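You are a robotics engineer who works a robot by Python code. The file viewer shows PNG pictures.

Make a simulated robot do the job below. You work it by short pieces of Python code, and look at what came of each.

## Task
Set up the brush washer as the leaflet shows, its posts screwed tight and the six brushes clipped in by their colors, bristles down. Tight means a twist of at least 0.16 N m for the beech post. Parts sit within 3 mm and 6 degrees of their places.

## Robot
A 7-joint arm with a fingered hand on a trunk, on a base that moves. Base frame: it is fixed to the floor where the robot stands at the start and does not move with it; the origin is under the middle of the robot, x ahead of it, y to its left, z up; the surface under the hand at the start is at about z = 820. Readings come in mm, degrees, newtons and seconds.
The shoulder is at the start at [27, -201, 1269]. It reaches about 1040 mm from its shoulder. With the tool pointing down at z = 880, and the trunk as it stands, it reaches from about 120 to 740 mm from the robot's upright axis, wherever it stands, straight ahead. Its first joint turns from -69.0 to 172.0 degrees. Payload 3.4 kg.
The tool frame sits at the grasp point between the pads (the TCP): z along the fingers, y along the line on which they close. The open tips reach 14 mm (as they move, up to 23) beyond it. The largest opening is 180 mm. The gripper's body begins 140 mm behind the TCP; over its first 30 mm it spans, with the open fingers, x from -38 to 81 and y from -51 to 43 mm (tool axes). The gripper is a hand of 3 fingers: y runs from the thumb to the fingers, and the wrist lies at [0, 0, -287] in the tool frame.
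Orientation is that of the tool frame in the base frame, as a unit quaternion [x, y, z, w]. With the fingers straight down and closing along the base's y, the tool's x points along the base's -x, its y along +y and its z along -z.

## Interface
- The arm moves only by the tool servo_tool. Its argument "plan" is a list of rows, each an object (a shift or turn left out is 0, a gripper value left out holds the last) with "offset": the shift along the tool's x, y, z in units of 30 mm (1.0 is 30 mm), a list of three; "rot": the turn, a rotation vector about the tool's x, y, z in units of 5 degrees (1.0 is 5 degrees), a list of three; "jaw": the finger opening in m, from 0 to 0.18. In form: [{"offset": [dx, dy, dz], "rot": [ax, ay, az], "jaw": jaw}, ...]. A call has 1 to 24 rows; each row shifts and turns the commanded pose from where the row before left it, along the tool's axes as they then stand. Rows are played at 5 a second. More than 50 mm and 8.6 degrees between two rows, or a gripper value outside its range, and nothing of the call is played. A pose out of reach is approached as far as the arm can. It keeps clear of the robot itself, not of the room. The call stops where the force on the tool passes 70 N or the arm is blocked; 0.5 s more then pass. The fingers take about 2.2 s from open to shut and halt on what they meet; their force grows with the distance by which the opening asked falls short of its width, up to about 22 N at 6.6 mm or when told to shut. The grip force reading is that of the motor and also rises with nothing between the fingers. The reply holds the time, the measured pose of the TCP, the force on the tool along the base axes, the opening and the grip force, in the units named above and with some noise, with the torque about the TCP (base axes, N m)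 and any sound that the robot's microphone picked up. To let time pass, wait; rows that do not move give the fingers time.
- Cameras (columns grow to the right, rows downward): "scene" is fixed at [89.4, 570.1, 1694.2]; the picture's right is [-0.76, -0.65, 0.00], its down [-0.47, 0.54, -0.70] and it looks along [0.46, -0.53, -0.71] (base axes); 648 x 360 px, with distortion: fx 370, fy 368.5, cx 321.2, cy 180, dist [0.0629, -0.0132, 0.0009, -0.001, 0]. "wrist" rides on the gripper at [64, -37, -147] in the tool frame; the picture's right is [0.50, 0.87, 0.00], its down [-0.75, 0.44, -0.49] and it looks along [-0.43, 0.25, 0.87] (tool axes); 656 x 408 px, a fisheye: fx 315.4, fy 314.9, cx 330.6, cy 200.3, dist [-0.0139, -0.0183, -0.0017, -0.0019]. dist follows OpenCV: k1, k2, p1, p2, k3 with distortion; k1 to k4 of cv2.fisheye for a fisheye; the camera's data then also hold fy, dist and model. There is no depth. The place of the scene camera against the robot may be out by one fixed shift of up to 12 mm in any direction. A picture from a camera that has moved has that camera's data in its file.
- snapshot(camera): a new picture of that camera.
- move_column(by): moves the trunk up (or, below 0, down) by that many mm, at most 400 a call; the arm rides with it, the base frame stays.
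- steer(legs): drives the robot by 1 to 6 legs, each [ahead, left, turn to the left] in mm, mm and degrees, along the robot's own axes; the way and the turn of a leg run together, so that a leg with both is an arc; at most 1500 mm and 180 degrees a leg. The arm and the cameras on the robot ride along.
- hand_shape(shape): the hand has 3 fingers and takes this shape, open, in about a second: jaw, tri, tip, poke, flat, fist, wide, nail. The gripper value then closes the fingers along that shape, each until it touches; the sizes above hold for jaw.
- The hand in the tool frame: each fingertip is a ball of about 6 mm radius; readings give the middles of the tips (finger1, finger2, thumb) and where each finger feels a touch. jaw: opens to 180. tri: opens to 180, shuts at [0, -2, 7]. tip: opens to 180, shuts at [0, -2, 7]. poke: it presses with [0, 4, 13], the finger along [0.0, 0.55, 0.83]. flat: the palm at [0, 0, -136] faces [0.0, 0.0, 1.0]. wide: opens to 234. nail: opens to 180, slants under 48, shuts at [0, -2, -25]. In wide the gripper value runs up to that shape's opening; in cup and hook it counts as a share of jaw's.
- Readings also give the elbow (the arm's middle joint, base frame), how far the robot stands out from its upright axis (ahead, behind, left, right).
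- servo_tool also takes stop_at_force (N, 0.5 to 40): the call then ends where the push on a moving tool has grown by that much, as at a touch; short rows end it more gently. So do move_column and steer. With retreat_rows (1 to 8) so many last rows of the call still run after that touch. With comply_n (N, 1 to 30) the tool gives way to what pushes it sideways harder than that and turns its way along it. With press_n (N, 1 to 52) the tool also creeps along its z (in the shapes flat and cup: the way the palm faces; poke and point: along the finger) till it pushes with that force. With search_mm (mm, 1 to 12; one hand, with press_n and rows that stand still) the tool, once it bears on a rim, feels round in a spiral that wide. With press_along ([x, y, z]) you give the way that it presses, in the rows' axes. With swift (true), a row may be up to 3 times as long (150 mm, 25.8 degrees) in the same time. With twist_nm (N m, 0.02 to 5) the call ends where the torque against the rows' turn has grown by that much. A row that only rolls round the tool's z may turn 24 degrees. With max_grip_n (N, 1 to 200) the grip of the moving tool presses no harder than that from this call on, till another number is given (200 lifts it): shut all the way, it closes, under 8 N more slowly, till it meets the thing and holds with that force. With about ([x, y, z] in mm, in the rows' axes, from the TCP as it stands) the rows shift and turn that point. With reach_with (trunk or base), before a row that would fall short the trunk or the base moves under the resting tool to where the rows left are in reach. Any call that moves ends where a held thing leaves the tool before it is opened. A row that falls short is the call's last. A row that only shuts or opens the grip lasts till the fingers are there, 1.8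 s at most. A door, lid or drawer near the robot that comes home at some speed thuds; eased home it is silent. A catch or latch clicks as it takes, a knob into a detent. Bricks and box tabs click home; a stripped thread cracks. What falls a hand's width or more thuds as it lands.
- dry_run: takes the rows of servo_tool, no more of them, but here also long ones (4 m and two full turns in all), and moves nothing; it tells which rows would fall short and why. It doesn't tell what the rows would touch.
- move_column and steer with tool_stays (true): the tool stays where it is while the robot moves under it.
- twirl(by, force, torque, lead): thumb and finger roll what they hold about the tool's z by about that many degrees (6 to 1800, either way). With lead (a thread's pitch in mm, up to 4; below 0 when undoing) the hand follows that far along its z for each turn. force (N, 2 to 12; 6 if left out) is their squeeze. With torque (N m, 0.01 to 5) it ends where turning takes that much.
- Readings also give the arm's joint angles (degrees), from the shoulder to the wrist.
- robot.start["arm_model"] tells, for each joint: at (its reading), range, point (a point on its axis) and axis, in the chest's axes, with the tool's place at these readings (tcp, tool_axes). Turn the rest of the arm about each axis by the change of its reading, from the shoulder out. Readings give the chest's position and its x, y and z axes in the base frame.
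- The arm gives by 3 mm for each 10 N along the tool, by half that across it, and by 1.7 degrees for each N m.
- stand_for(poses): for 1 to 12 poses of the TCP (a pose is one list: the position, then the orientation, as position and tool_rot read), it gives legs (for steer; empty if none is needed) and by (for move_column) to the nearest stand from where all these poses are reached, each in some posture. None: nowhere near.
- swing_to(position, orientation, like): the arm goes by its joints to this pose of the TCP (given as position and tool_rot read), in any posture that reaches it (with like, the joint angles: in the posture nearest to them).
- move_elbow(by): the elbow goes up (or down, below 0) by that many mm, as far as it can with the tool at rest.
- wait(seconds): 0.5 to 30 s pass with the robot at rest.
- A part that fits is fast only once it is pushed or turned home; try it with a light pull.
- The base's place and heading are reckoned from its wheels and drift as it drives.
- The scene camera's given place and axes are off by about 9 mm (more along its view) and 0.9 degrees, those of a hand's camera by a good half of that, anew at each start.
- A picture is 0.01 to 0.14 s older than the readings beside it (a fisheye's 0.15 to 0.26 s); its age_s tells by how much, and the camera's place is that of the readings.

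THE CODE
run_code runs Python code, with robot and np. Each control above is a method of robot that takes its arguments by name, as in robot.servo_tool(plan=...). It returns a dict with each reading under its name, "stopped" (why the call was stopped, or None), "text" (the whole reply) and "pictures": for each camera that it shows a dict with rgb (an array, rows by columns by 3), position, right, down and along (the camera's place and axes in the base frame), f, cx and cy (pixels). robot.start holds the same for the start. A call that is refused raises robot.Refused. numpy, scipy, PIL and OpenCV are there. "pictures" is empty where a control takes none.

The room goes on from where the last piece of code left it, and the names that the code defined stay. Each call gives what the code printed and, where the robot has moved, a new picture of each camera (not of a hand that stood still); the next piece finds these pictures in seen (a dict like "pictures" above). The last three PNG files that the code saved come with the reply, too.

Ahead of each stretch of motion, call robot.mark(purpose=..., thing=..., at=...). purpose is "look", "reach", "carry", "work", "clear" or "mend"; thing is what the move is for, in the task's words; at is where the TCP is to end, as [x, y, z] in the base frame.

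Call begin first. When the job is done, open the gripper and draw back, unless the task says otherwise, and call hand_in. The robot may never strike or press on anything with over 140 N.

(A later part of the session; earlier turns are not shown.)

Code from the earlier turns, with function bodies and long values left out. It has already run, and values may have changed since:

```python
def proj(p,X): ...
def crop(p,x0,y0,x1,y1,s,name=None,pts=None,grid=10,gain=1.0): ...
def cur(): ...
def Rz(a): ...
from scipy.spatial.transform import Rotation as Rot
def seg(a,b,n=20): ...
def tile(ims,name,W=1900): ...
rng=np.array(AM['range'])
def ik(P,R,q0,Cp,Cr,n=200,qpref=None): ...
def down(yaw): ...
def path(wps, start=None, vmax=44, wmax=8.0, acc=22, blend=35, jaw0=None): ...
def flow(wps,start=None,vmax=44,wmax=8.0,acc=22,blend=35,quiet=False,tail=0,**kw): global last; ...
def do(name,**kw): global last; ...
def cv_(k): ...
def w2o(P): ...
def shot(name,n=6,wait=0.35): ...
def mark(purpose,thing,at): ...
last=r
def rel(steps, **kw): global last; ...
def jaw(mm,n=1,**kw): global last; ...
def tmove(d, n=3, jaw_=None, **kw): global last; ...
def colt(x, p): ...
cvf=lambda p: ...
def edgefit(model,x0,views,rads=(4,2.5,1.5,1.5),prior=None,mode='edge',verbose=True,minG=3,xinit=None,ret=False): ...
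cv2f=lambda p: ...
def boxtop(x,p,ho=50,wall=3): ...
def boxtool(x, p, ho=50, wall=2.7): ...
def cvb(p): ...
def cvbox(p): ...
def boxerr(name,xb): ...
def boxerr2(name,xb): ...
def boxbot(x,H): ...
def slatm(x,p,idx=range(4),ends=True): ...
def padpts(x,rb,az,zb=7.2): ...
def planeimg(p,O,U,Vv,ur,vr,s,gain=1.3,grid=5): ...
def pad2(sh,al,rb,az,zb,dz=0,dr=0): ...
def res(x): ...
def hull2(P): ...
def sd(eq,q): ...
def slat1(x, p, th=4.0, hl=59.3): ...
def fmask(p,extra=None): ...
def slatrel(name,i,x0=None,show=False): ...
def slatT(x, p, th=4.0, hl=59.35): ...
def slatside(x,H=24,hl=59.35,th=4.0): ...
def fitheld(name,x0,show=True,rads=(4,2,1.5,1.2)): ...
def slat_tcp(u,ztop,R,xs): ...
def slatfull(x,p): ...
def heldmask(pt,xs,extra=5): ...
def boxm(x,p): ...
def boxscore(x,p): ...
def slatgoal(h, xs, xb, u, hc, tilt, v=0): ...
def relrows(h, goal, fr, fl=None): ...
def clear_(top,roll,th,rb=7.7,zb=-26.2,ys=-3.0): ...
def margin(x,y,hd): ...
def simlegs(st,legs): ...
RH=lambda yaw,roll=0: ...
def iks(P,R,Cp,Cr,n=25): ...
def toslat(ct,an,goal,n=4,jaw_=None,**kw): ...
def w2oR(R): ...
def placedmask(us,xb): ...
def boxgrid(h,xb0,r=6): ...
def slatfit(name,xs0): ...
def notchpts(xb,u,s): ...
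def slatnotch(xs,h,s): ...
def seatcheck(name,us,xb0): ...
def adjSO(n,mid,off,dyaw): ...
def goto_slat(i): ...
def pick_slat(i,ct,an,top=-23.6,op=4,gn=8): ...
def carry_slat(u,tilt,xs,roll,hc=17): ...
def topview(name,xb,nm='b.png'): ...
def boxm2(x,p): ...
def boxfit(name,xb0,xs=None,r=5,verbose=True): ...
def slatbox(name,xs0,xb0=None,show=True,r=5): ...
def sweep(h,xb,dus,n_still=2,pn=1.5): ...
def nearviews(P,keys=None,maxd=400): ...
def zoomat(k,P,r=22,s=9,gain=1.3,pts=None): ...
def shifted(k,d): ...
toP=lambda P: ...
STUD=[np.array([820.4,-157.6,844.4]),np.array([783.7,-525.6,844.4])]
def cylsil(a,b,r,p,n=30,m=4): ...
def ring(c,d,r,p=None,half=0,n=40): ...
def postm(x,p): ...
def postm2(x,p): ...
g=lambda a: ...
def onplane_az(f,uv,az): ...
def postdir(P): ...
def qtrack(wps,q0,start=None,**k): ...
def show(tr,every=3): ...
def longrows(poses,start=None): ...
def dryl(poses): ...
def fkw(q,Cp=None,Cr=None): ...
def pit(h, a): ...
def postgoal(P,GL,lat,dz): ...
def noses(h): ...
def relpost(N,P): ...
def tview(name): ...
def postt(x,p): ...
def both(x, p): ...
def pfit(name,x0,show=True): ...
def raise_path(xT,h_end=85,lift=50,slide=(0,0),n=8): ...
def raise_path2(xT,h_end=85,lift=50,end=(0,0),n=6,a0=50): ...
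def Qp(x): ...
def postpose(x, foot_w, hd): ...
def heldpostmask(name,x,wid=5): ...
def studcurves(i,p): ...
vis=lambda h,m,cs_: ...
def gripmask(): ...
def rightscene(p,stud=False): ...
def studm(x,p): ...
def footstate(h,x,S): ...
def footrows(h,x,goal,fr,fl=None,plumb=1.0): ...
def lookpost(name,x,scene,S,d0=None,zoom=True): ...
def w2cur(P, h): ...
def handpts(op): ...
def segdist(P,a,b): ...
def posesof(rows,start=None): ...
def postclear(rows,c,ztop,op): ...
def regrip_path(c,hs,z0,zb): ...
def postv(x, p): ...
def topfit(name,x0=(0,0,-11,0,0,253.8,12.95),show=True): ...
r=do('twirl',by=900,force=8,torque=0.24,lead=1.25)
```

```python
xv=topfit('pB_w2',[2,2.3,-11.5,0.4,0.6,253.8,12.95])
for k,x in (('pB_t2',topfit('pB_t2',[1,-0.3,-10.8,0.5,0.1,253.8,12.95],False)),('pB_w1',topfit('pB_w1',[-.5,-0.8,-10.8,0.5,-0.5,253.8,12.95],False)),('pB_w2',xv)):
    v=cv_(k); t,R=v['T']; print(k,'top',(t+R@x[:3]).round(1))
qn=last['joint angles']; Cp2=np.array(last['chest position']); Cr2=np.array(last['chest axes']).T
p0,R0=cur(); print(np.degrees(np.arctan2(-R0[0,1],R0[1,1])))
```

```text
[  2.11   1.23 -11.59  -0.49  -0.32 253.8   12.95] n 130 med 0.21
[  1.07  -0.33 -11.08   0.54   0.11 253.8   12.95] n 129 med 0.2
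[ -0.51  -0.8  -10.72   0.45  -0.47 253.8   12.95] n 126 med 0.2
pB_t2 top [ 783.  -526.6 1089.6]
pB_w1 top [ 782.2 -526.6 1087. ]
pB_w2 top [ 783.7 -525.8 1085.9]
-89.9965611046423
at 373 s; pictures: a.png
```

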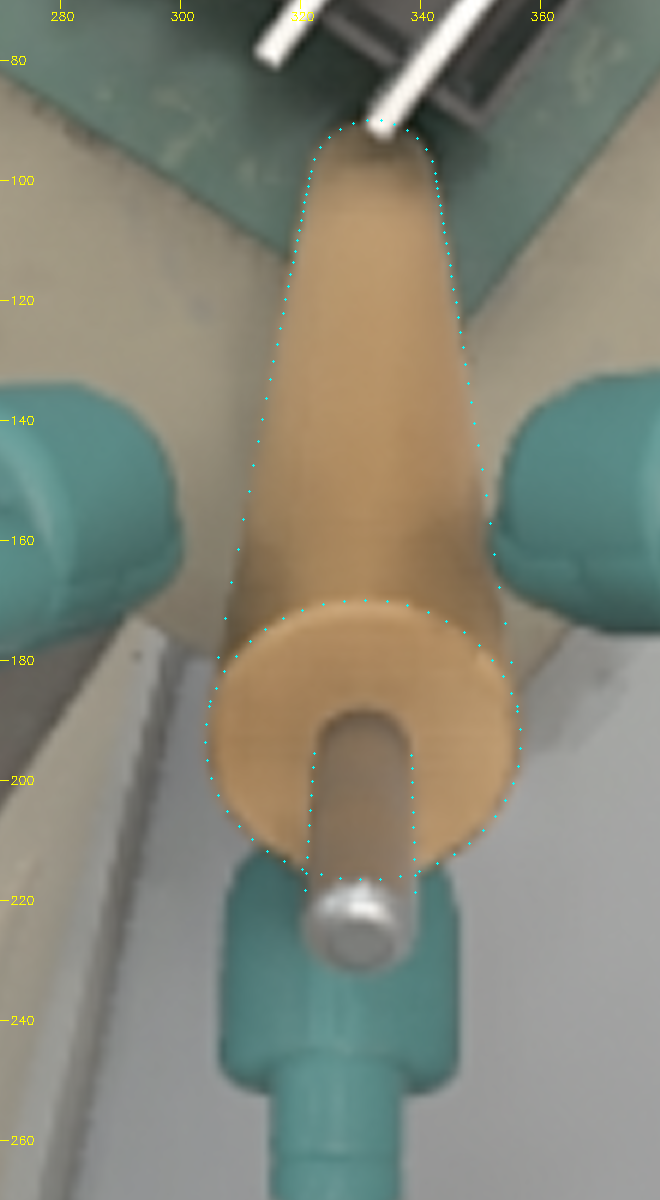

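```python
PA=np.array([440.5,53.3,835.5,-4.65,253.8,12.95,27,2])
tA,RA=postgoal(PA,175,7,45); hovA=w2o(tA); RhA=w2oR(RA)
qa,e,_=ik(p0+[0,0,60],R0,qn,Cp2,Cr2); qb,e2,el=ik(hovA,RhA,[75,14,-75,70,-108,95,-83],Cp2,Cr2); print(qa.round(0),qb.round(0),e,e2)
for s in np.linspace(0,1,11):
    p,R,pts=fkw(qa+(qb-qa)*s); print('  tcp',p.round(0),'z',R[:,2].round(2),'el',pts[3].round(0))
Wm=[(p0+[0,0,62],R0),(np.array([720,-430,1135.]),down(330)),(np.array([650,-290,1105.]),down(50)),(np.array([570,-110,1060.]),down(130)),(np.array([490,90,1000.]),down(210)),(hovA+[0,0,40],RhA),(hovA,RhA)]
t_=qtrack(Wm,qn,vmax=48,wmax=16); show(t_,3); dryl(Wm)
```

```text
[-25. 131. -46.  50.  -8.  77. 159.] [  75.   15.  -75.   64. -109.   92.  -90.] 0.0003370450764462964 0.00012401293068190378
  tcp [ 784. -521. 1133.] z [-0.01  0.01 -1.  ] el [ 436. -456. 1473.]
  tcp [ 721. -580. 1051.] z [-0.13  0.1  -0.99] el [ 419. -525. 1428.]
  tcp [ 659. -584.  955.] z [-0.26  0.19 -0.95] el [ 407. -571. 1364.]
  tcp [ 607. -539.  862.] z [-0.38  0.27 -0.88] el [ 405. -588. 1290.]
  tcp [ 565. -456.  786.] z [-0.5   0.3  -0.81] el [ 412. -577. 1216.]
  tcp [ 535. -349.  735.] z [-0.59  0.26 -0.76] el [ 428. -537. 1151.]
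  tcp [ 514. -229.  714.] z [-0.63  0.18 -0.75] el [ 449. -473. 1106.]
  tcp [ 500. -106.  720.] z [-0.6   0.08 -0.8 ] el [ 471. -392. 1084.]
  tcp [489.  14. 753.] z [-0.48 -0.01 -0.88] el [ 485. -301. 1090.]
  tcp [478. 127. 809.] z [-0.27 -0.04 -0.96] el [ 487. -209. 1120.]
  tcp [460. 232. 887.] z [ 0.  0. -1.] el [ 472. -124. 1171.]
0 [ 784. -521. 1094.] [-27. 130. -45.  53.  -9.  73. 160.] err 0.000 elbow [ 441. -461. 1463.]
3 [ 750. -472. 1135.] [-15. 135. -43.  66. -19.  71. 137.] err 0.000 elbow [ 402. -463. 1511.]
6 [ 703. -396. 1128.] [ -6. 136. -35.  81. -32.  67. 107.] err 0.000 elbow [ 372. -481. 1528.]
9 [ 661. -313. 1110.] [ -5. 133. -23.  92. -44.  66.  77.] err 0.000 elbow [ 375. -491. 1519.]
12 [ 616. -213. 1086.] [-13. 131.  -6.  99. -51.  65.  49.] err 0.000 elbow [ 404. -471. 1503.]
15 [ 569. -106. 1059.] [-29. 134.  14. 102. -55.  63.  19.] err 0.000 elbow [ 444. -408. 1492.]
18 [ 521.   12. 1024.] [-46. 144.  31.  98. -56.  60. -14.] err 0.000 elbow [ 475. -305. 1471.]
21 [482. 131. 979.] [-66. 146.  56.  92. -70.  66. -48.] err 0.110 elbow [ 510. -252. 1385.]
22 [473. 171. 959.] [-66. 146.  54.  93. -70.  60. -63.] err 0.225 elbow [ 510. -252. 1384.]
23 [465. 211. 938.] [-66. 146.  52.  94. -69.  54. -79.] err 0.343 elbow [ 511. -253. 1384.]
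24 [460. 232. 909.] [-66. 146.  49.  95. -69.  48. -88.] err 0.427 elbow [ 511. -253. 1382.]
25 [460. 232. 887.] [-66. 146.  47.  96. -69.  45. -88.] err 0.453 elbow [ 512. -254. 1381.]
would fall short: row 6, 7 (row 6: joint 1, 2 at its end (1 is at the shoulder); short by 151.0 mm and 51.0 degrees; another posture of the arm reaches the last pose; with reach_with the robot looks for a place from which the rows are in reach)
at 373 s; pictures: scene, wrist
```

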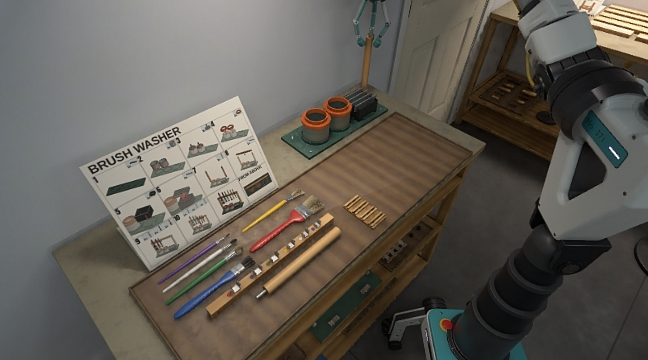

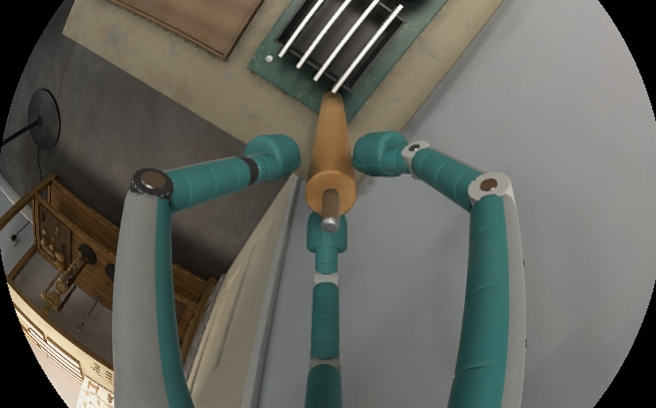

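```python
from scipy.optimize import minimize
HP=handpts(44)[::3]
WALL=lambda P:(P[:,0]-(900+(P[:,1]+510)*0.084))   # >0 inside the wall (kept on the near side)
OBST=[(np.r_[w2o(STUD[1])[:2],830],np.r_[w2o(STUD[1])[:2],1113],13)]
def leafdist(P):
    a=np.array([700,40,822.]); u=np.array([0.093,0.996,0]); v=np.array([160,-15,268.]); L=np.linalg.norm(v); v=v/L; D=P-a
    return np.linalg.norm(D-np.clip(D@u,0,432)[:,None]*u-np.clip(D@v,0,L)[:,None]*v,axis=1)
def clearq(q):
    p,R,pts=fkw(q); P=p+HP[:,:3]@R.T; r=HP[:,3]
    P=np.vstack([P,seg(p-160*R[:,2],p-287*R[:,2],4),seg(pts[5],pts[3],5)]); r=np.r_[r,[55]*9]
    c=[(-WALL(P)-r).min(),(leafdist(P)-r).min(),(P[:,2]-r-np.where((P[:,0]>690)&(P[:,1]<-150),925,870)).min()]
    c+=[(segdist(P,a,b)-rr-r).min() for a,b,rr in OBST]
    return min(c),p,R
def segcost(qa,qb,n=9,verbose=False):
    pa,pb=fkw(qa)[0],fkw(qb)[0]; J=0; L=0; pp=pa
    for s in np.linspace(0,1,n):
        c,p,R=clearq(qa+(qb-qa)*s); dv=segdist(p[None],pa,pb)[0]; sink=min(pa[2],pb[2])-p[2]; L+=np.linalg.norm(p-pp); pp=p
        J+=(max(0,45-c)**2 if 0<s<1 else 0)+max(0,dv-110)**2+max(0,sink-20)**2*3+ 30*(1+R[2,2])
        if verbose: print('   ',p.round(0),'z',R[:,2].round(2),'clear %.0f dev %.0f sink %.0f'%(c,dv,sink))
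    return J+0.3*L+0.3*np.abs(qb-qa)[:6].max()
pL=p0+[-25,10,65]; qa,_,_=ik(pL,R0,qn,Cp2,Cr2)
tA,RA=postgoal(PA,175,7,80); hovA=w2o(tA); RhA=w2oR(RA); qb,_,_=ik(hovA,RhA,[77,14,-74,71,-107,97,-82],Cp2,Cr2)
f=lambda q:segcost(qa,q)+segcost(q,qb)+(np.maximum(0,10-np.minimum(q-rng[:,0],rng[:,1]-q))**2).sum()
res_=minimize(f,np.array([30,85,-25,90,-75,100,30.]),method='Powell',options={'maxfev':2500,'xtol':0.5,'ftol':1e-3}); qm=res_.x
print(res_.fun,qa.round(0),qm.round(0),qb.round(0)); segcost(qa,qm,9,True); print(); segcost(qm,qb,9,True)
```

```text
486.2844333510832 [-19. 135. -49.  60. -10.  73. 161.] [ 39.  79. -25. 139. -82. 108. 163.] [  77.   16.  -74.   65. -108.   95.  -89.]
    [ 759. -511. 1137.] z [-0.01  0.01 -1.  ] clear 9 dev 0 sink -102
    [ 671. -473. 1070.] z [-0.24  0.14 -0.96] clear 43 dev 52 sink -34
    [ 587. -419. 1031.] z [-0.43  0.21 -0.88] clear 90 dev 70 sink 5
    [ 511. -366. 1016.] z [-0.57  0.2  -0.79] clear 109 dev 68 sink 20
    [ 448. -324. 1015.] z [-0.65  0.11 -0.75] clear 106 dev 57 sink 21
    [ 400. -294. 1019.] z [-0.63  0.   -0.77] clear 112 dev 48 sink 17
    [ 371. -272. 1023.] z [-0.52 -0.09 -0.85] clear 120 dev 41 sink 13
    [ 361. -251. 1027.] z [-0.32 -0.12 -0.94] clear 131 dev 27 sink 9
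    [ 366. -224. 1036.] z [-0.05 -0.06 -1.  ] clear 149 dev 0 sink 0

    [ 366. -224. 1036.] z [-0.05 -0.06 -1.  ] clear 149 dev 0 sink -114
    [ 393. -163. 1024.] z [-0.12  0.03 -0.99] clear 139 dev 15 sink -102
    [ 416. -101. 1010.] z [-0.17  0.1  -0.98] clear 122 dev 24 sink -88
    [432. -39. 994.] z [-0.21  0.13 -0.97] clear 102 dev 28 sink -72
    [443.  23. 976.] z [-0.23  0.13 -0.96] clear 81 dev 25 sink -54
    [448.  82. 959.] z [-0.22  0.11 -0.97] clear 62 dev 18 sink -37
    [450. 137. 942.] z [-0.18  0.08 -0.98] clear 47 dev 10 sink -20
    [453. 188. 929.] z [-0.11  0.04 -0.99] clear 38 dev 5 sink -7
    [460. 232. 922.] z [ 0.  0. -1.] clear 33 dev 0 sink 0
at 373 s; pictures: none, as the robot has not moved
```

```python
def f(q6):
    q=np.r_[q6,50]; return segcost(qa,q)+segcost(q,qb)+(np.maximum(0,10-np.minimum(q-rng[:,0],rng[:,1]-q))**2).sum()+max(0,q[3]-118)**2
outs=[]
for q_ in ([30,85,-25,100,-75,100],[0,90,0,100,-80,100],[50,100,-50,100,-75,90],[20,60,-5,110,-90,105]):
    res_=minimize(f,np.array(q_,float),method='Nelder-Mead',options={'maxfev':500,'xatol':0.5,'fatol':0.5,'initial_simplex':np.array(q_)+np.vstack([np.zeros(6),12*np.eye(6)])}); outs.append((res_.fun,res_.x)); print(round(res_.fun),res_.x.round(0))
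qm=np.r_[min(outs,key=lambda o:o[0])[1],50]
segcost(qa,qm,9,True); print(); segcost(qm,qb,9,True)
```

```text
371 [ 74. 105. -64. 118. -81.  97.]
373 [ 78. 103. -69. 112. -78.  97.]
370 [ 75. 104. -65. 118. -80.  95.]
871 [ -17.   41.   59.  122. -102.  119.]
    [ 759. -511. 1137.] z [-0.01  0.01 -1.  ] clear 9 dev 0 sink -78
    [ 695. -517. 1114.] z [-0.12  0.09 -0.99] clear 45 dev 46 sink -54
    [ 637. -504. 1089.] z [-0.21  0.16 -0.96] clear 60 dev 73 sink -29
    [ 587. -478. 1067.] z [-0.29  0.2  -0.94] clear 99 dev 85 sink -8
    [ 548. -446. 1052.] z [-0.35  0.2  -0.92] clear 139 dev 85 sink 8
    [ 519. -412. 1042.] z [-0.36  0.17 -0.92] clear 151 dev 76 sink 17
    [ 503. -379. 1040.] z [-0.31  0.12 -0.94] clear 147 dev 59 sink 20
    [ 500. -347. 1045.] z [-0.2   0.07 -0.98] clear 156 dev 34 sink 15
    [ 508. -316. 1060.] z [-0.03  0.03 -1.  ] clear 171 dev 0 sink 0

    [ 508. -316. 1060.] z [-0.03  0.03 -1.  ] clear 171 dev 0 sink -138
    [ 546. -260. 1042.] z [-0.03  0.05 -1.  ] clear 152 dev 42 sink -120
    [ 573. -196. 1023.] z [-0.04  0.06 -1.  ] clear 132 dev 75 sink -101
    [ 587. -126. 1003.] z [-0.04  0.06 -1.  ] clear 112 dev 96 sink -81
    [588. -52. 983.] z [-0.05  0.06 -1.  ] clear 93 dev 104 sink -62
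    [576.  23. 965.] z [-0.05  0.05 -1.  ] clear 74 dev 98 sink -43
    [550.  98. 948.] z [-0.04  0.03 -1.  ] clear 58 dev 78 sink -26
    [511. 168. 933.] z [-0.02  0.02 -1.  ] clear 45 dev 45 sink -11
    [460. 232. 922.] z [ 0.  0. -1.] clear 33 dev 0 sink 0
at 373 s; pictures: none, as the robot has not moved
```

```python
def swing(q,P=None,R=None):
    p_,R_,_=fkw(q)
    return do('swing_to',position=[float(v) for v in (p_ if P is None else P)],orientation=Rot.from_matrix(R_ if R is None else R).as_quat().tolist(),like=[float(v) for v in q])
p0,R0=cur()
mark('clear','beech post',p0+[-65,15,70])
r=flow([(p0+[0,0,68],R0,38),(p0+[-65,15,70],R0)],vmax=40,acc=20,blend=12)
qa=np.array(last['joint angles']); qm,_,_=ik([515,-310,1062],down(45),qm,Cp2,Cr2); print(qm.round(0)); segcost(qa,qm,9,True)
```

```text
t 375.4 stopped: None | pos [719.2, -504.0, 1142.9] z [-0.014  0.008 -1.   ] y [ 1.     0.    -0.014] F [-0.1, -0.7, -0.3] T [0.04, 0.01, 0.01] open 38.1 gf 0.0
   q [-10.3, 139.8, -53.0, 72.7, -13.6, 68.4, 163.2] tips [[22.2, 12.2, 7.2], [-21.8, 12.5, 7.2], [0.3, -25.6, 6.5]]
    {"joints allow a turn about the tool's z of": [20.0, -360.0]}
[ 73. 102. -62. 118. -82.  97. 103.]
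    [ 715. -503. 1147.] z [-0.01  0.01 -1.  ] clear 39 dev 0 sink -85
    [ 655. -501. 1117.] z [-0.11  0.09 -0.99] clear 80 dev 43 sink -55
    [ 602. -484. 1090.] z [-0.21  0.16 -0.96] clear 98 dev 70 sink -28
    [ 558. -458. 1068.] z [-0.29  0.19 -0.94] clear 131 dev 83 sink -6
    [ 525. -428. 1052.] z [-0.34  0.18 -0.92] clear 155 dev 85 sink 10
    [ 504. -398. 1042.] z [-0.34  0.14 -0.93] clear 148 dev 78 sink 20
    [ 496. -368. 1040.] z [-0.29  0.09 -0.95] clear 149 dev 62 sink 22
    [ 500. -339. 1045.] z [-0.17  0.04 -0.98] clear 159 dev 37 sink 17
    [ 515. -310. 1062.] z [ 0.  0. -1.] clear 173 dev 0 sink 0
at 375 s; pictures: scene, wrist
```

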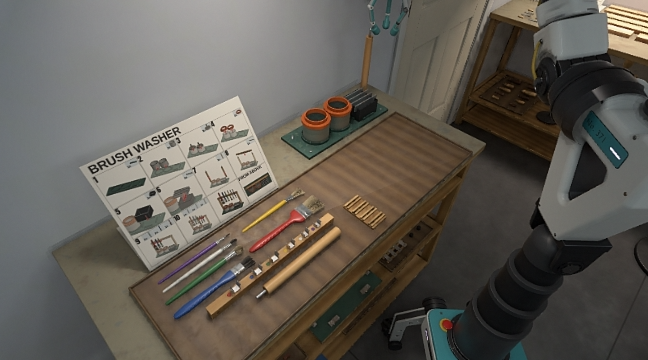

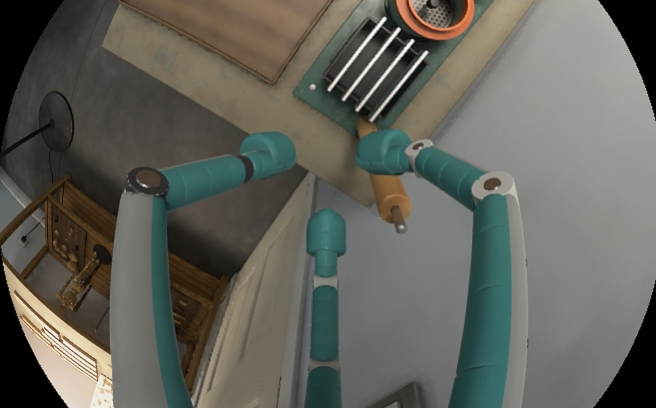

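```python
mark('reach','beech post',w2o(postgoal(PA,172,7,0)[0]))
qm,_,_=ik([515,-310,1062],down(100),qm,Cp2,Cr2); print(qm.round(0))
r=swing(qm,[515,-310,1062],down(100))
if not r['stopped']:
    tA,RA=postgoal(PA,172,6,62); hovA=w2o(tA); RhA=w2oR(RA); qb,_,_=ik(hovA,RhA,[77,14,-74,71,-107,97,-82],Cp2,Cr2)
    segcost(np.array(last['joint angles']),qb,7,True)
```

```text
[ 75. 102. -63. 118. -82.  98.  48.]
t 379.1 stopped: None | pos [516.1, -309.9, 1063.2] z [-0.004 -0.005 -1.   ] y [-0.985 -0.173  0.005] F [-0.3, -0.3, 0.4] T [0.01, 0.03, -0.01] open 38.0 gf 0.0
   q [73.2, 101.7, -62.4, 118.9, -82.2, 97.2, 48.4] tips [[22.2, 12.2, 7.2], [-21.8, 12.5, 7.2], [0.3, -25.6, 6.5]]
    [ 511. -308. 1060.] z [-0. -0. -1.] clear 172 dev 0 sink -156
    [ 555. -231. 1034.] z [-0.02  0.03 -1.  ] clear 144 dev 52 sink -130
    [ 580. -142. 1005.] z [-0.03  0.05 -1.  ] clear 114 dev 85 sink -101
    [583. -46. 975.] z [-0.04  0.05 -1.  ] clear 84 dev 97 sink -71
    [563.  51. 947.] z [-0.04  0.04 -1.  ] clear 57 dev 87 sink -43
    [521. 145. 923.] z [-0.03  0.02 -1.  ] clear 34 dev 54 sink -19
    [459. 230. 904.] z [ 0.  0. -1.] clear 15 dev 0 sink 0
at 379 s; pictures: scene, wrist
```

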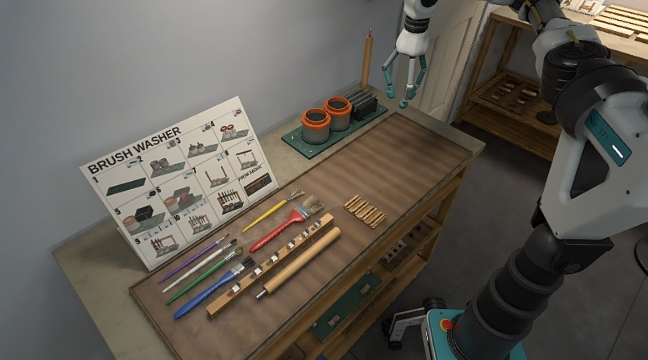

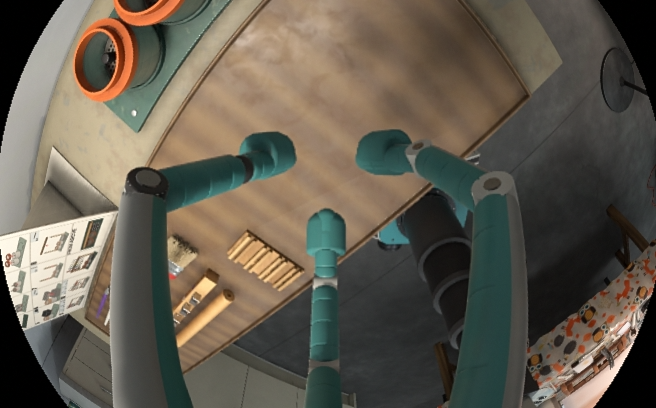

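```python
def postgoal2(P,GL,lat,dz,tilt=0):
    d=postdir(P); e=np.array([d[1],-d[0],0]); R=Rot.from_rotvec(-d*np.radians(tilt)).as_matrix()@down(270+P[3])
    c=np.array(P[:3])+d*GL+[0,0,dz]; return c+R@np.array([0,lat,-7.]),R
tA,RA=postgoal2(PA,172,4,36,5); print(RA[:,2].round(3)); hovA=w2o(tA); RhA=w2oR(RA)
Wm=[(np.array([480,100,975.]),down(232),42),(hovA+[-3,0,38],RhA),(hovA,RhA)]
print(len(path(Wm,vmax=46,wmax=8.4)))
r=flow(Wm,vmax=46,wmax=8.4,blend=30,max_grip_n=6)
h=shot('pA_b'); 
xa=edgefit(postm2,PA,[h],rads=(6,4,2,1.5,1.2),prior=[5,5,5,1,0.05,0.3,1,.1])
print(relpost(noses(h),xa))
d=postdir(xa); e=np.array([d[1],-d[0],0]); O=np.array(xa[:3])+d*172; O[2]=xa[2]+13
a=crop(h,150,0,560,408,2.6,pts=proj(h,np.vstack(postm2(xa,h))),grid=50)
b=planeimg(h,O,e,d,(-30,80),(-60,120),5.5,grid=10); tile([a,b],'a.png')
```

```text
[ 0.087 -0.007 -0.996]
22
t 384.2 stopped: None | pos [456.5, 229.2, 879.7] z [ 0.088 -0.003 -0.996] y [ 0.993 -0.073  0.088] F [0.0, -0.2, -0.7] T [-0.01, 0.01, -0.03] open 41.8 gf 0.1
   q [77.0, 16.2, -80.3, 70.0, -110.0, 90.8, -83.4] tips [[24.5, 12.6, 7.0], [-23.8, 14.0, 7.3], [-0.6, -27.9, 6.6]]
    {"joints allow a turn about the tool's z of": [270.0, -90.0]}
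[442.32  52.99 836.85  -4.58 253.8   13.04  27.15   1.92] n 108 med 0.17
[[202.1  18.   38.5]
 [141.   19.4  38.1]
 [170.6 -33.4  34.3]]
at 384 s; pictures: scene, wrist, a.png
```

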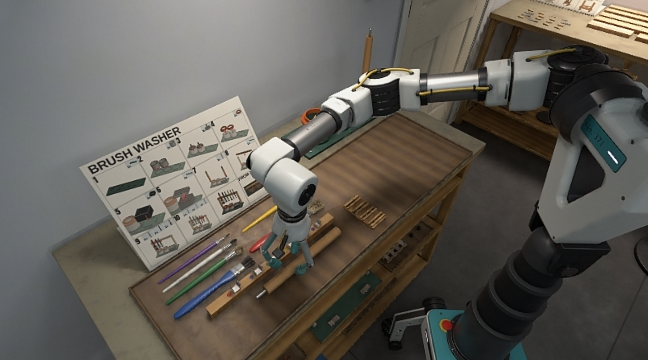

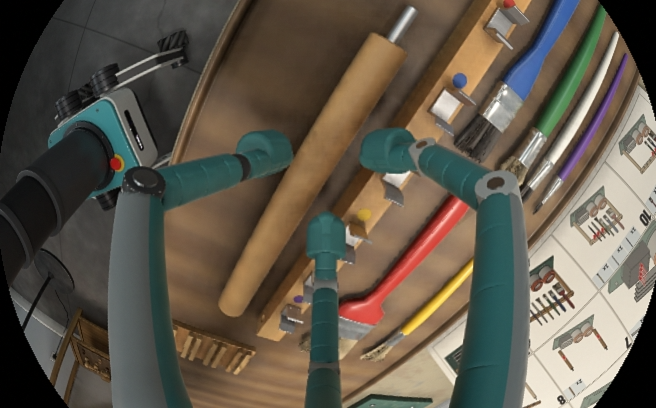

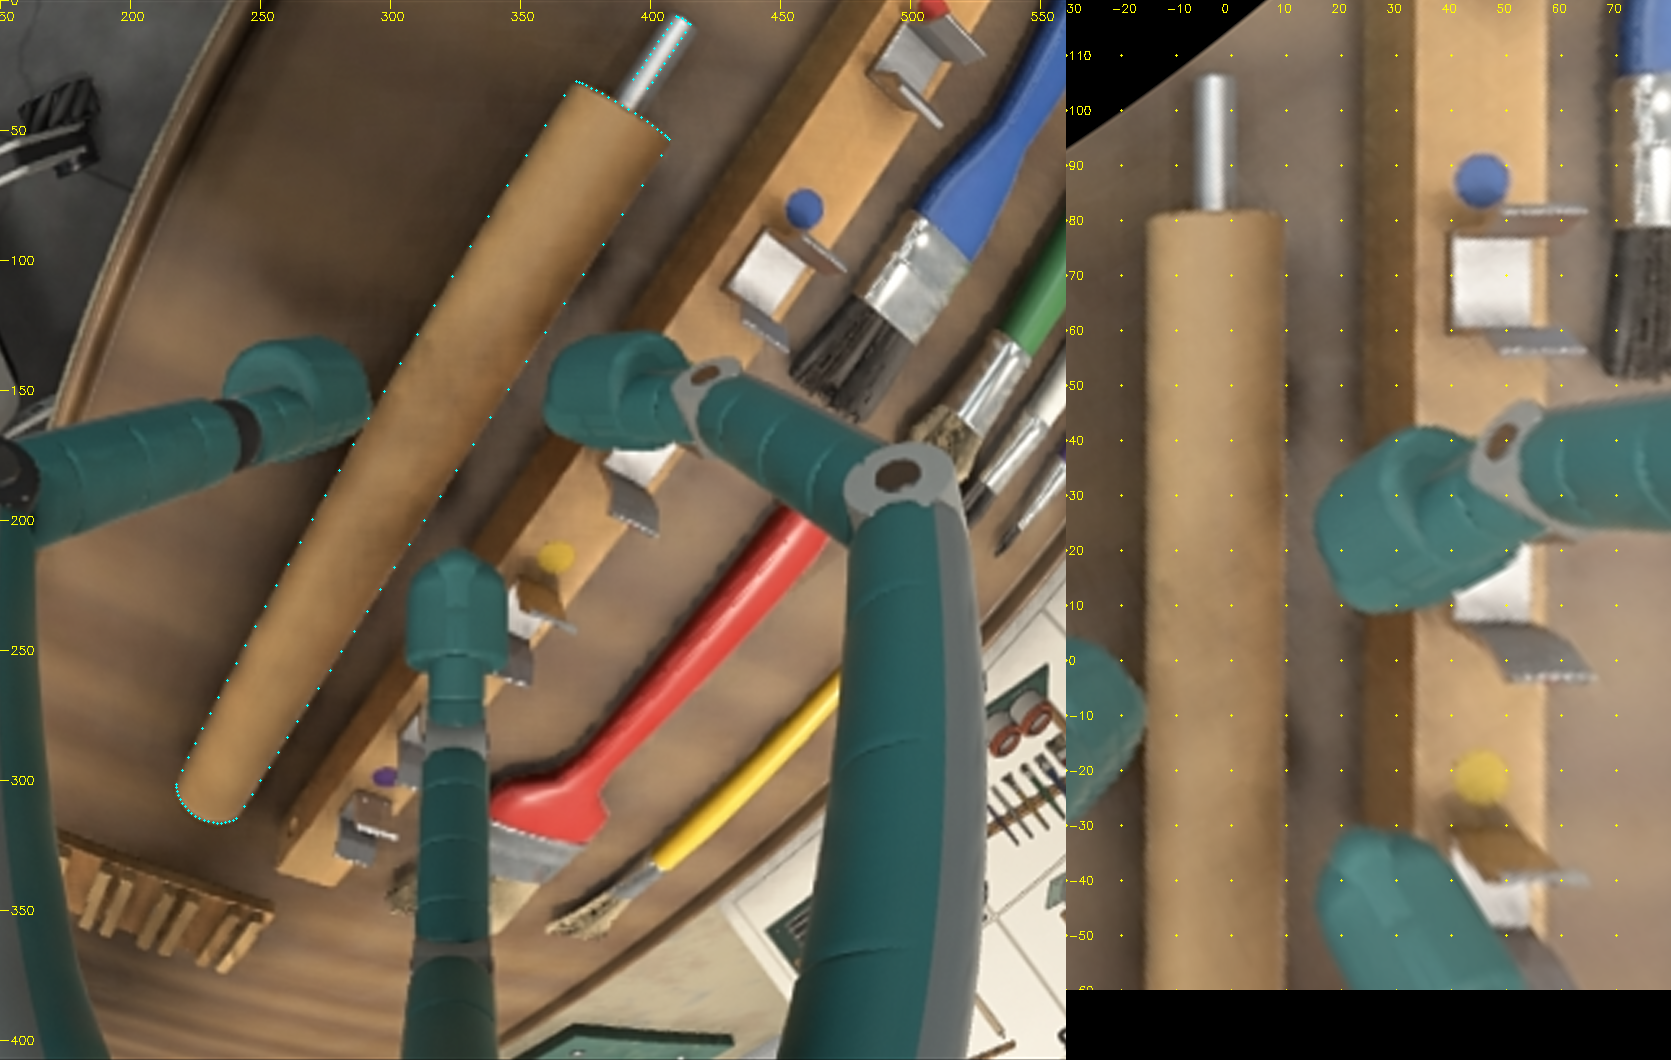

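```python
ez=np.array([0,0,1.])
r=rel([e*1.2-ez*5,e*1.0-ez*10,-ez*9,-ez*5],stop_at_force=4)
h=shot('pA_b2'); xa=edgefit(postm2,xa,[h],rads=(4,2,1.5,1.2),prior=[5,5,5,1,0.05,0.3,1,.1]); print(relpost(noses(h),xa))
xT=pfit('pA_b2',[-172,-4,15,0,0,253.8,13])
```

```text
t 386.5 stopped: None | pos [457.4, 229.1, 849.4] z [ 0.085 -0.003 -0.996] y [ 0.993 -0.076  0.085] F [-0.1, -0.1, 0.2] T [0.01, 0.02, -0.03] open 42.1 gf 0.0
   q [75.2, 15.9, -81.3, 68.3, -111.1, 88.3, -84.1] tips [[24.5, 12.6, 7.0], [-23.8, 14.0, 7.3], [-0.6, -27.9, 6.6]]
    {"joints allow a turn about the tool's z of": [280.0, -90.0]}
[441.17  52.01 836.99  -4.55 253.8   12.95  26.9    1.83] n 105 med 0.15
[[203.1  19.9   9. ]
 [142.1  21.1   8.7]
 [171.8 -31.6   4.9]]
[-172.36   -4.52   13.1    -0.09   -0.1   253.8    13.01] n 92 med 0.1
axis at x=0: y -4.8 z 13.4
at 387 s; pictures: scene, wrist, a.png
```

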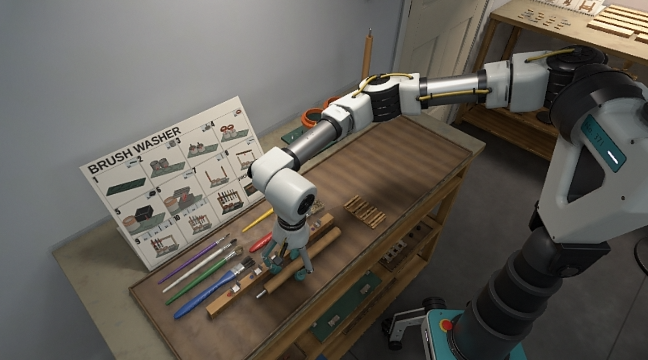

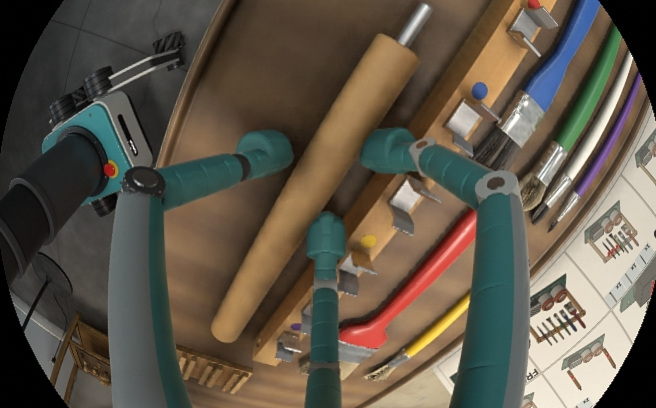

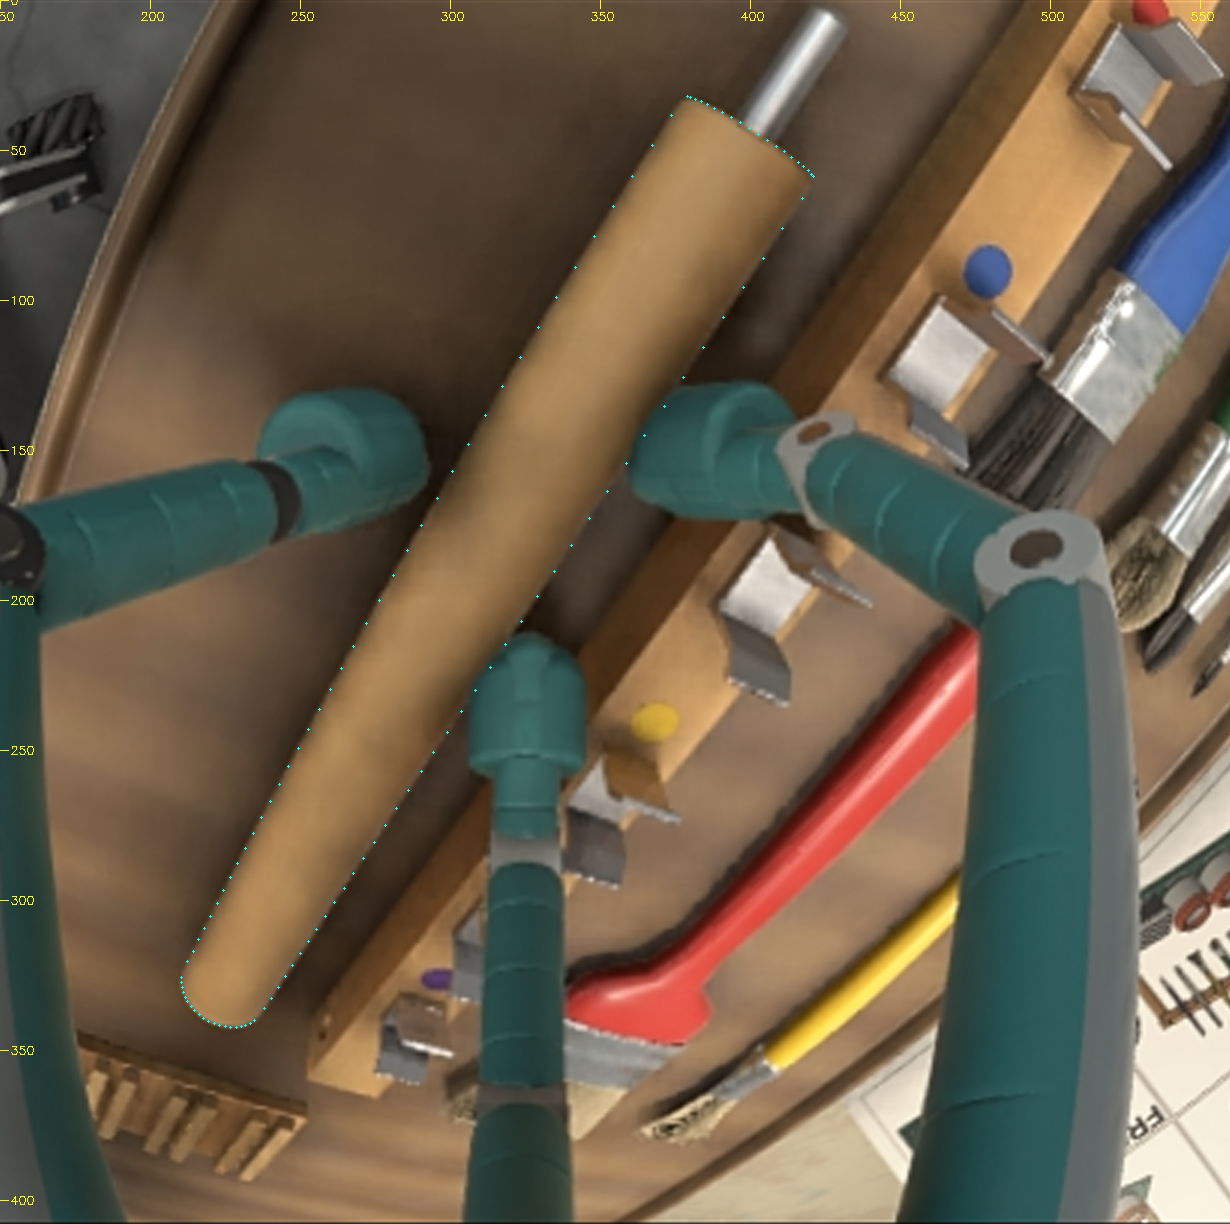

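```python
r=rel([-e*1.2-ez*2.5,-e*0.8-ez*2.5,(0,0,0),(0,0,0,35),(0,0,0)],max_grip_n=6)
h=shot('pA_g'); xT=pfit('pA_g',[-172,-7,8.5,0,0,253.8,13])
```

```text
t 388.7 stopped: None | pos [455.7, 231.4, 846.0] z [ 0.085 -0.003 -0.996] y [ 0.993 -0.076  0.085] F [0.5, -0.1, 0.9] T [0.02, 0.04, -0.01] open 34.7 gf 0.8
   q [74.8, 15.7, -81.5, 68.2, -111.4, 87.9, -84.0] tips [[19.7, 10.9, 6.9], [-19.3, 12.0, 6.5], [-0.5, -23.7, 7.6]]
    {'mean force': [0.4, 0.29, 0.37], 'touch': [[18.6, 6.3, 6.5], [-19.3, 7.3, 7.0], [-0.4, -19.0, 6.9]], "joints allow a turn about the tool's z of": [280.0, -90.0]}
[-172.25   -4.35    7.88   -0.04   -0.85  253.8    13.01] n 97 med 0.1
axis at x=0: y -6.9 z 8.0
at 389 s; pictures: scene, wrist, a.png
```

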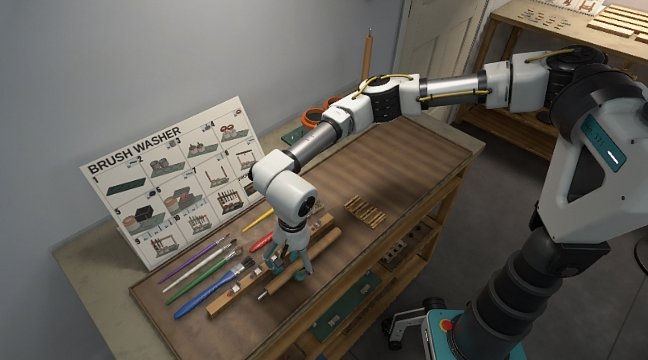

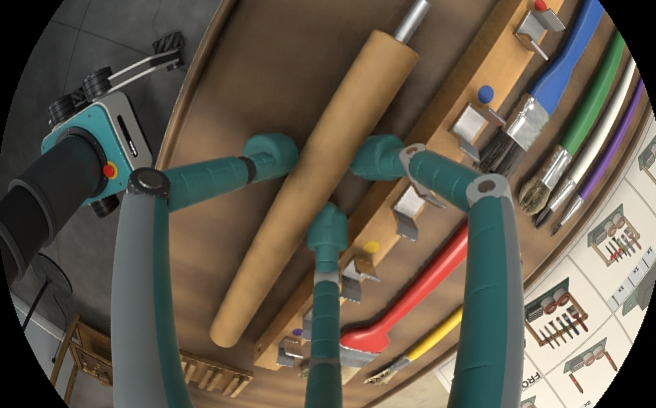

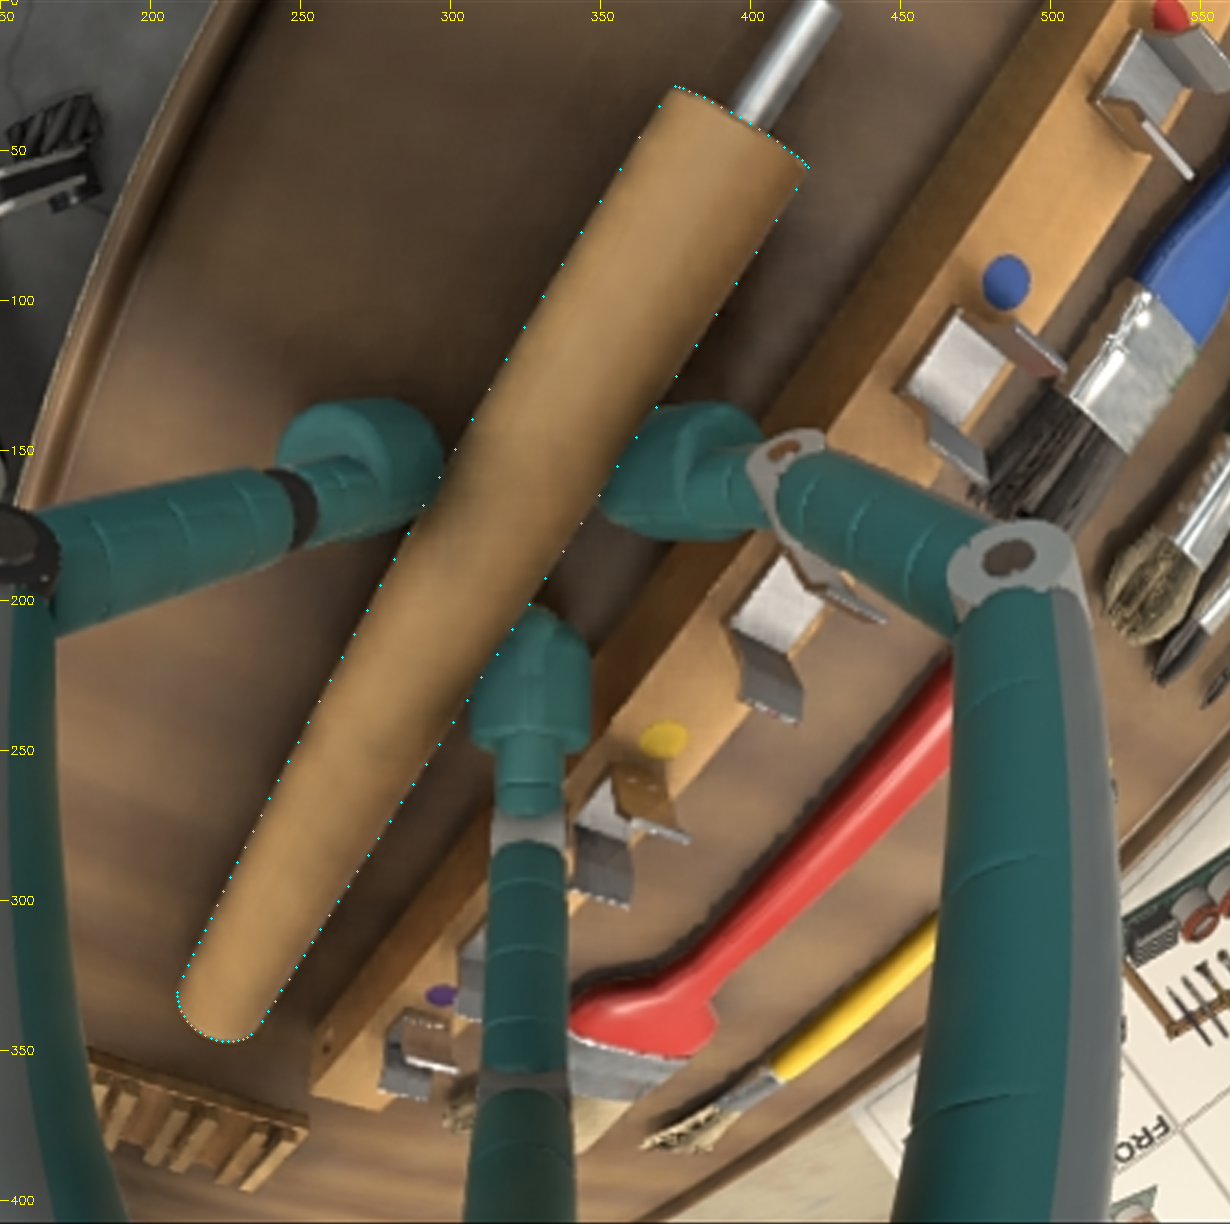

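```python
r=jaw(30,3,max_grip_n=8)
h=shot('pA_g2'); xT=pfit('pA_g2',xT)
qn=last['joint angles']; Cp2=np.array(last['chest position']); Cr2=np.array(last['chest axes']).T
def raise_path3(xT,h_end=85,lift=50,end=(0,0),n=6,a0=50,untilt=0):
    p0,R0=cur(); foot=p0+R0@xT[:3]; E=foot-[0,0,13]
    h0=np.degrees(np.arctan2(R0[1,0],R0[0,0])); W=[]; lane=np.array([np.cos(np.radians(h0)),np.sin(np.radians(h0)),0]); ax=np.array([lane[1],-lane[0],0])
    for a in np.linspace(0,90,n+1)[1:]:
        Q=Rz((h_end-h0)*(a/90)**2)@Rot.from_rotvec(ax*np.radians(a)).as_matrix()@Rot.from_rotvec(lane*np.radians(untilt*a/90)).as_matrix(); s=max(0,(a-a0)/(90-a0))
        P=p0+lane*end[1]*(a/90)+ax*end[0]*s**2; P[2]=(E+Q@(p0-E))[2]+lift*s**2
        W.append((P,Q@R0))
    return W
for he in (86,90,94):
  for h2,hs in [(65,10),(72,10),(72,15),(78,10)]:
    W=raise_path3(xT,he,50,(0,-10),untilt=5); Pg,Rg_=postpose(xT,STUD[0]+[1,3,14],hs)
    W2_=[(np.array([620,70,1080.]),RH(h2)),(np.array([760,-75,1080.]),RH((h2+hs)/2-8)),(Pg+[0,4,35],Rg_),(Pg,Rg_)]
    t_=qtrack(W+W2_,qn,vmax=40,wmax=7); Q=np.array([x[1] for x in t_]); dq=np.abs(np.diff(Q,axis=0)).max()
    print(he,h2,hs,'end',Q[-1].round(0),t_[-1][3].round(0),'maxstep %.0f'%dq,'margin %.0f'%np.minimum(Q-rng[:,0],rng[:,1]-Q).min(),'err %.3f'%max(x[2] for x in t_),len(t_))
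```

```text
t 390.1 stopped: None | pos [455.8, 231.4, 845.8] z [ 0.085 -0.003 -0.996] y [ 0.993 -0.076  0.085] F [0.2, -0.4, 1.1] T [-0.02, -0.04, 0.03] open 32.3 gf 5.5
   q [74.8, 15.7, -81.5, 68.2, -111.4, 87.9, -84.0] tips [[15.1, 9.6, 6.0], [-13.6, 10.9, 7.2], [0.0, -23.3, 7.2]]
    {'mean force': [0.17, 0.04, 0.2], 'touch': [[15.4, 6.8, 6.4], [-14.8, 5.8, 6.3], [-0.7, -18.8, 6.6]], "joints allow a turn about the tool's z of": [280.0, -90.0]}
[-172.16   -4.77    7.53   -0.14   -0.84  253.8    13.  ] n 98 med 0.1
axis at x=0: y -7.3 z 7.9
86 65 10 end [   7.    2.   37.  110. -163.   26. -107.] [ 210. -281.  887.] maxstep 14 margin 0 err 0.001 29
86 72 10 end [   7.    1.   38.  110. -162.   26. -108.] [ 209. -277.  887.] maxstep 17 margin 1 err 0.001 30
86 72 15 end [   0.   15.   31.  110. -164.   26.  -91.] [ 233. -372.  899.] maxstep 16 margin 0 err 0.001 29
86 78 10 end [   8.   66.  -37.  106.  -43.  -62. -157.] [ 400. -533. 1100.] maxstep 22 margin 12 err 0.000 30
90 65 10 end [   7.    1.   37.  110. -162.   26. -107.] [ 210. -280.  887.] maxstep 19 margin 1 err 0.001 29
90 72 10 end [  23.   73.  -57.  106.  -40.  -67. -150.] [ 426. -530. 1144.] maxstep 18 margin 20 err 0.000 30
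90 72 15 end [  21.   76.  -57.  105.  -44.  -60. -144.] [ 422. -544. 1164.] maxstep 17 margin 26 err 0.000 29
90 78 10 end [  38.   75.  -75.  106.  -38.  -69. -145.] [ 440. -524. 1171.] maxstep 17 margin 24 err 0.000 31
94 65 10 end [  58.   76.  -99.  107.  -36.  -72. -141.] [ 454. -515. 1197.] maxstep 24 margin 27 err 0.001 29
94 72 10 end [  62.   76. -103.  107.  -36.  -73. -140.] [ 457. -513. 1202.] maxstep 24 margin 29 err 0.001 30
94 72 15 end [  62.   79. -103.  106.  -41.  -66. -136.] [ 447. -528. 1210.] maxstep 25 margin 29 err 0.001 29
94 78 10 end [  67.   76. -109.  107.  -35.  -73. -139.] [ 460. -510. 1208.] maxstep 23 margin 29 err 0.001 31
at 390 s; pictures: scene, wrist, a.png
```

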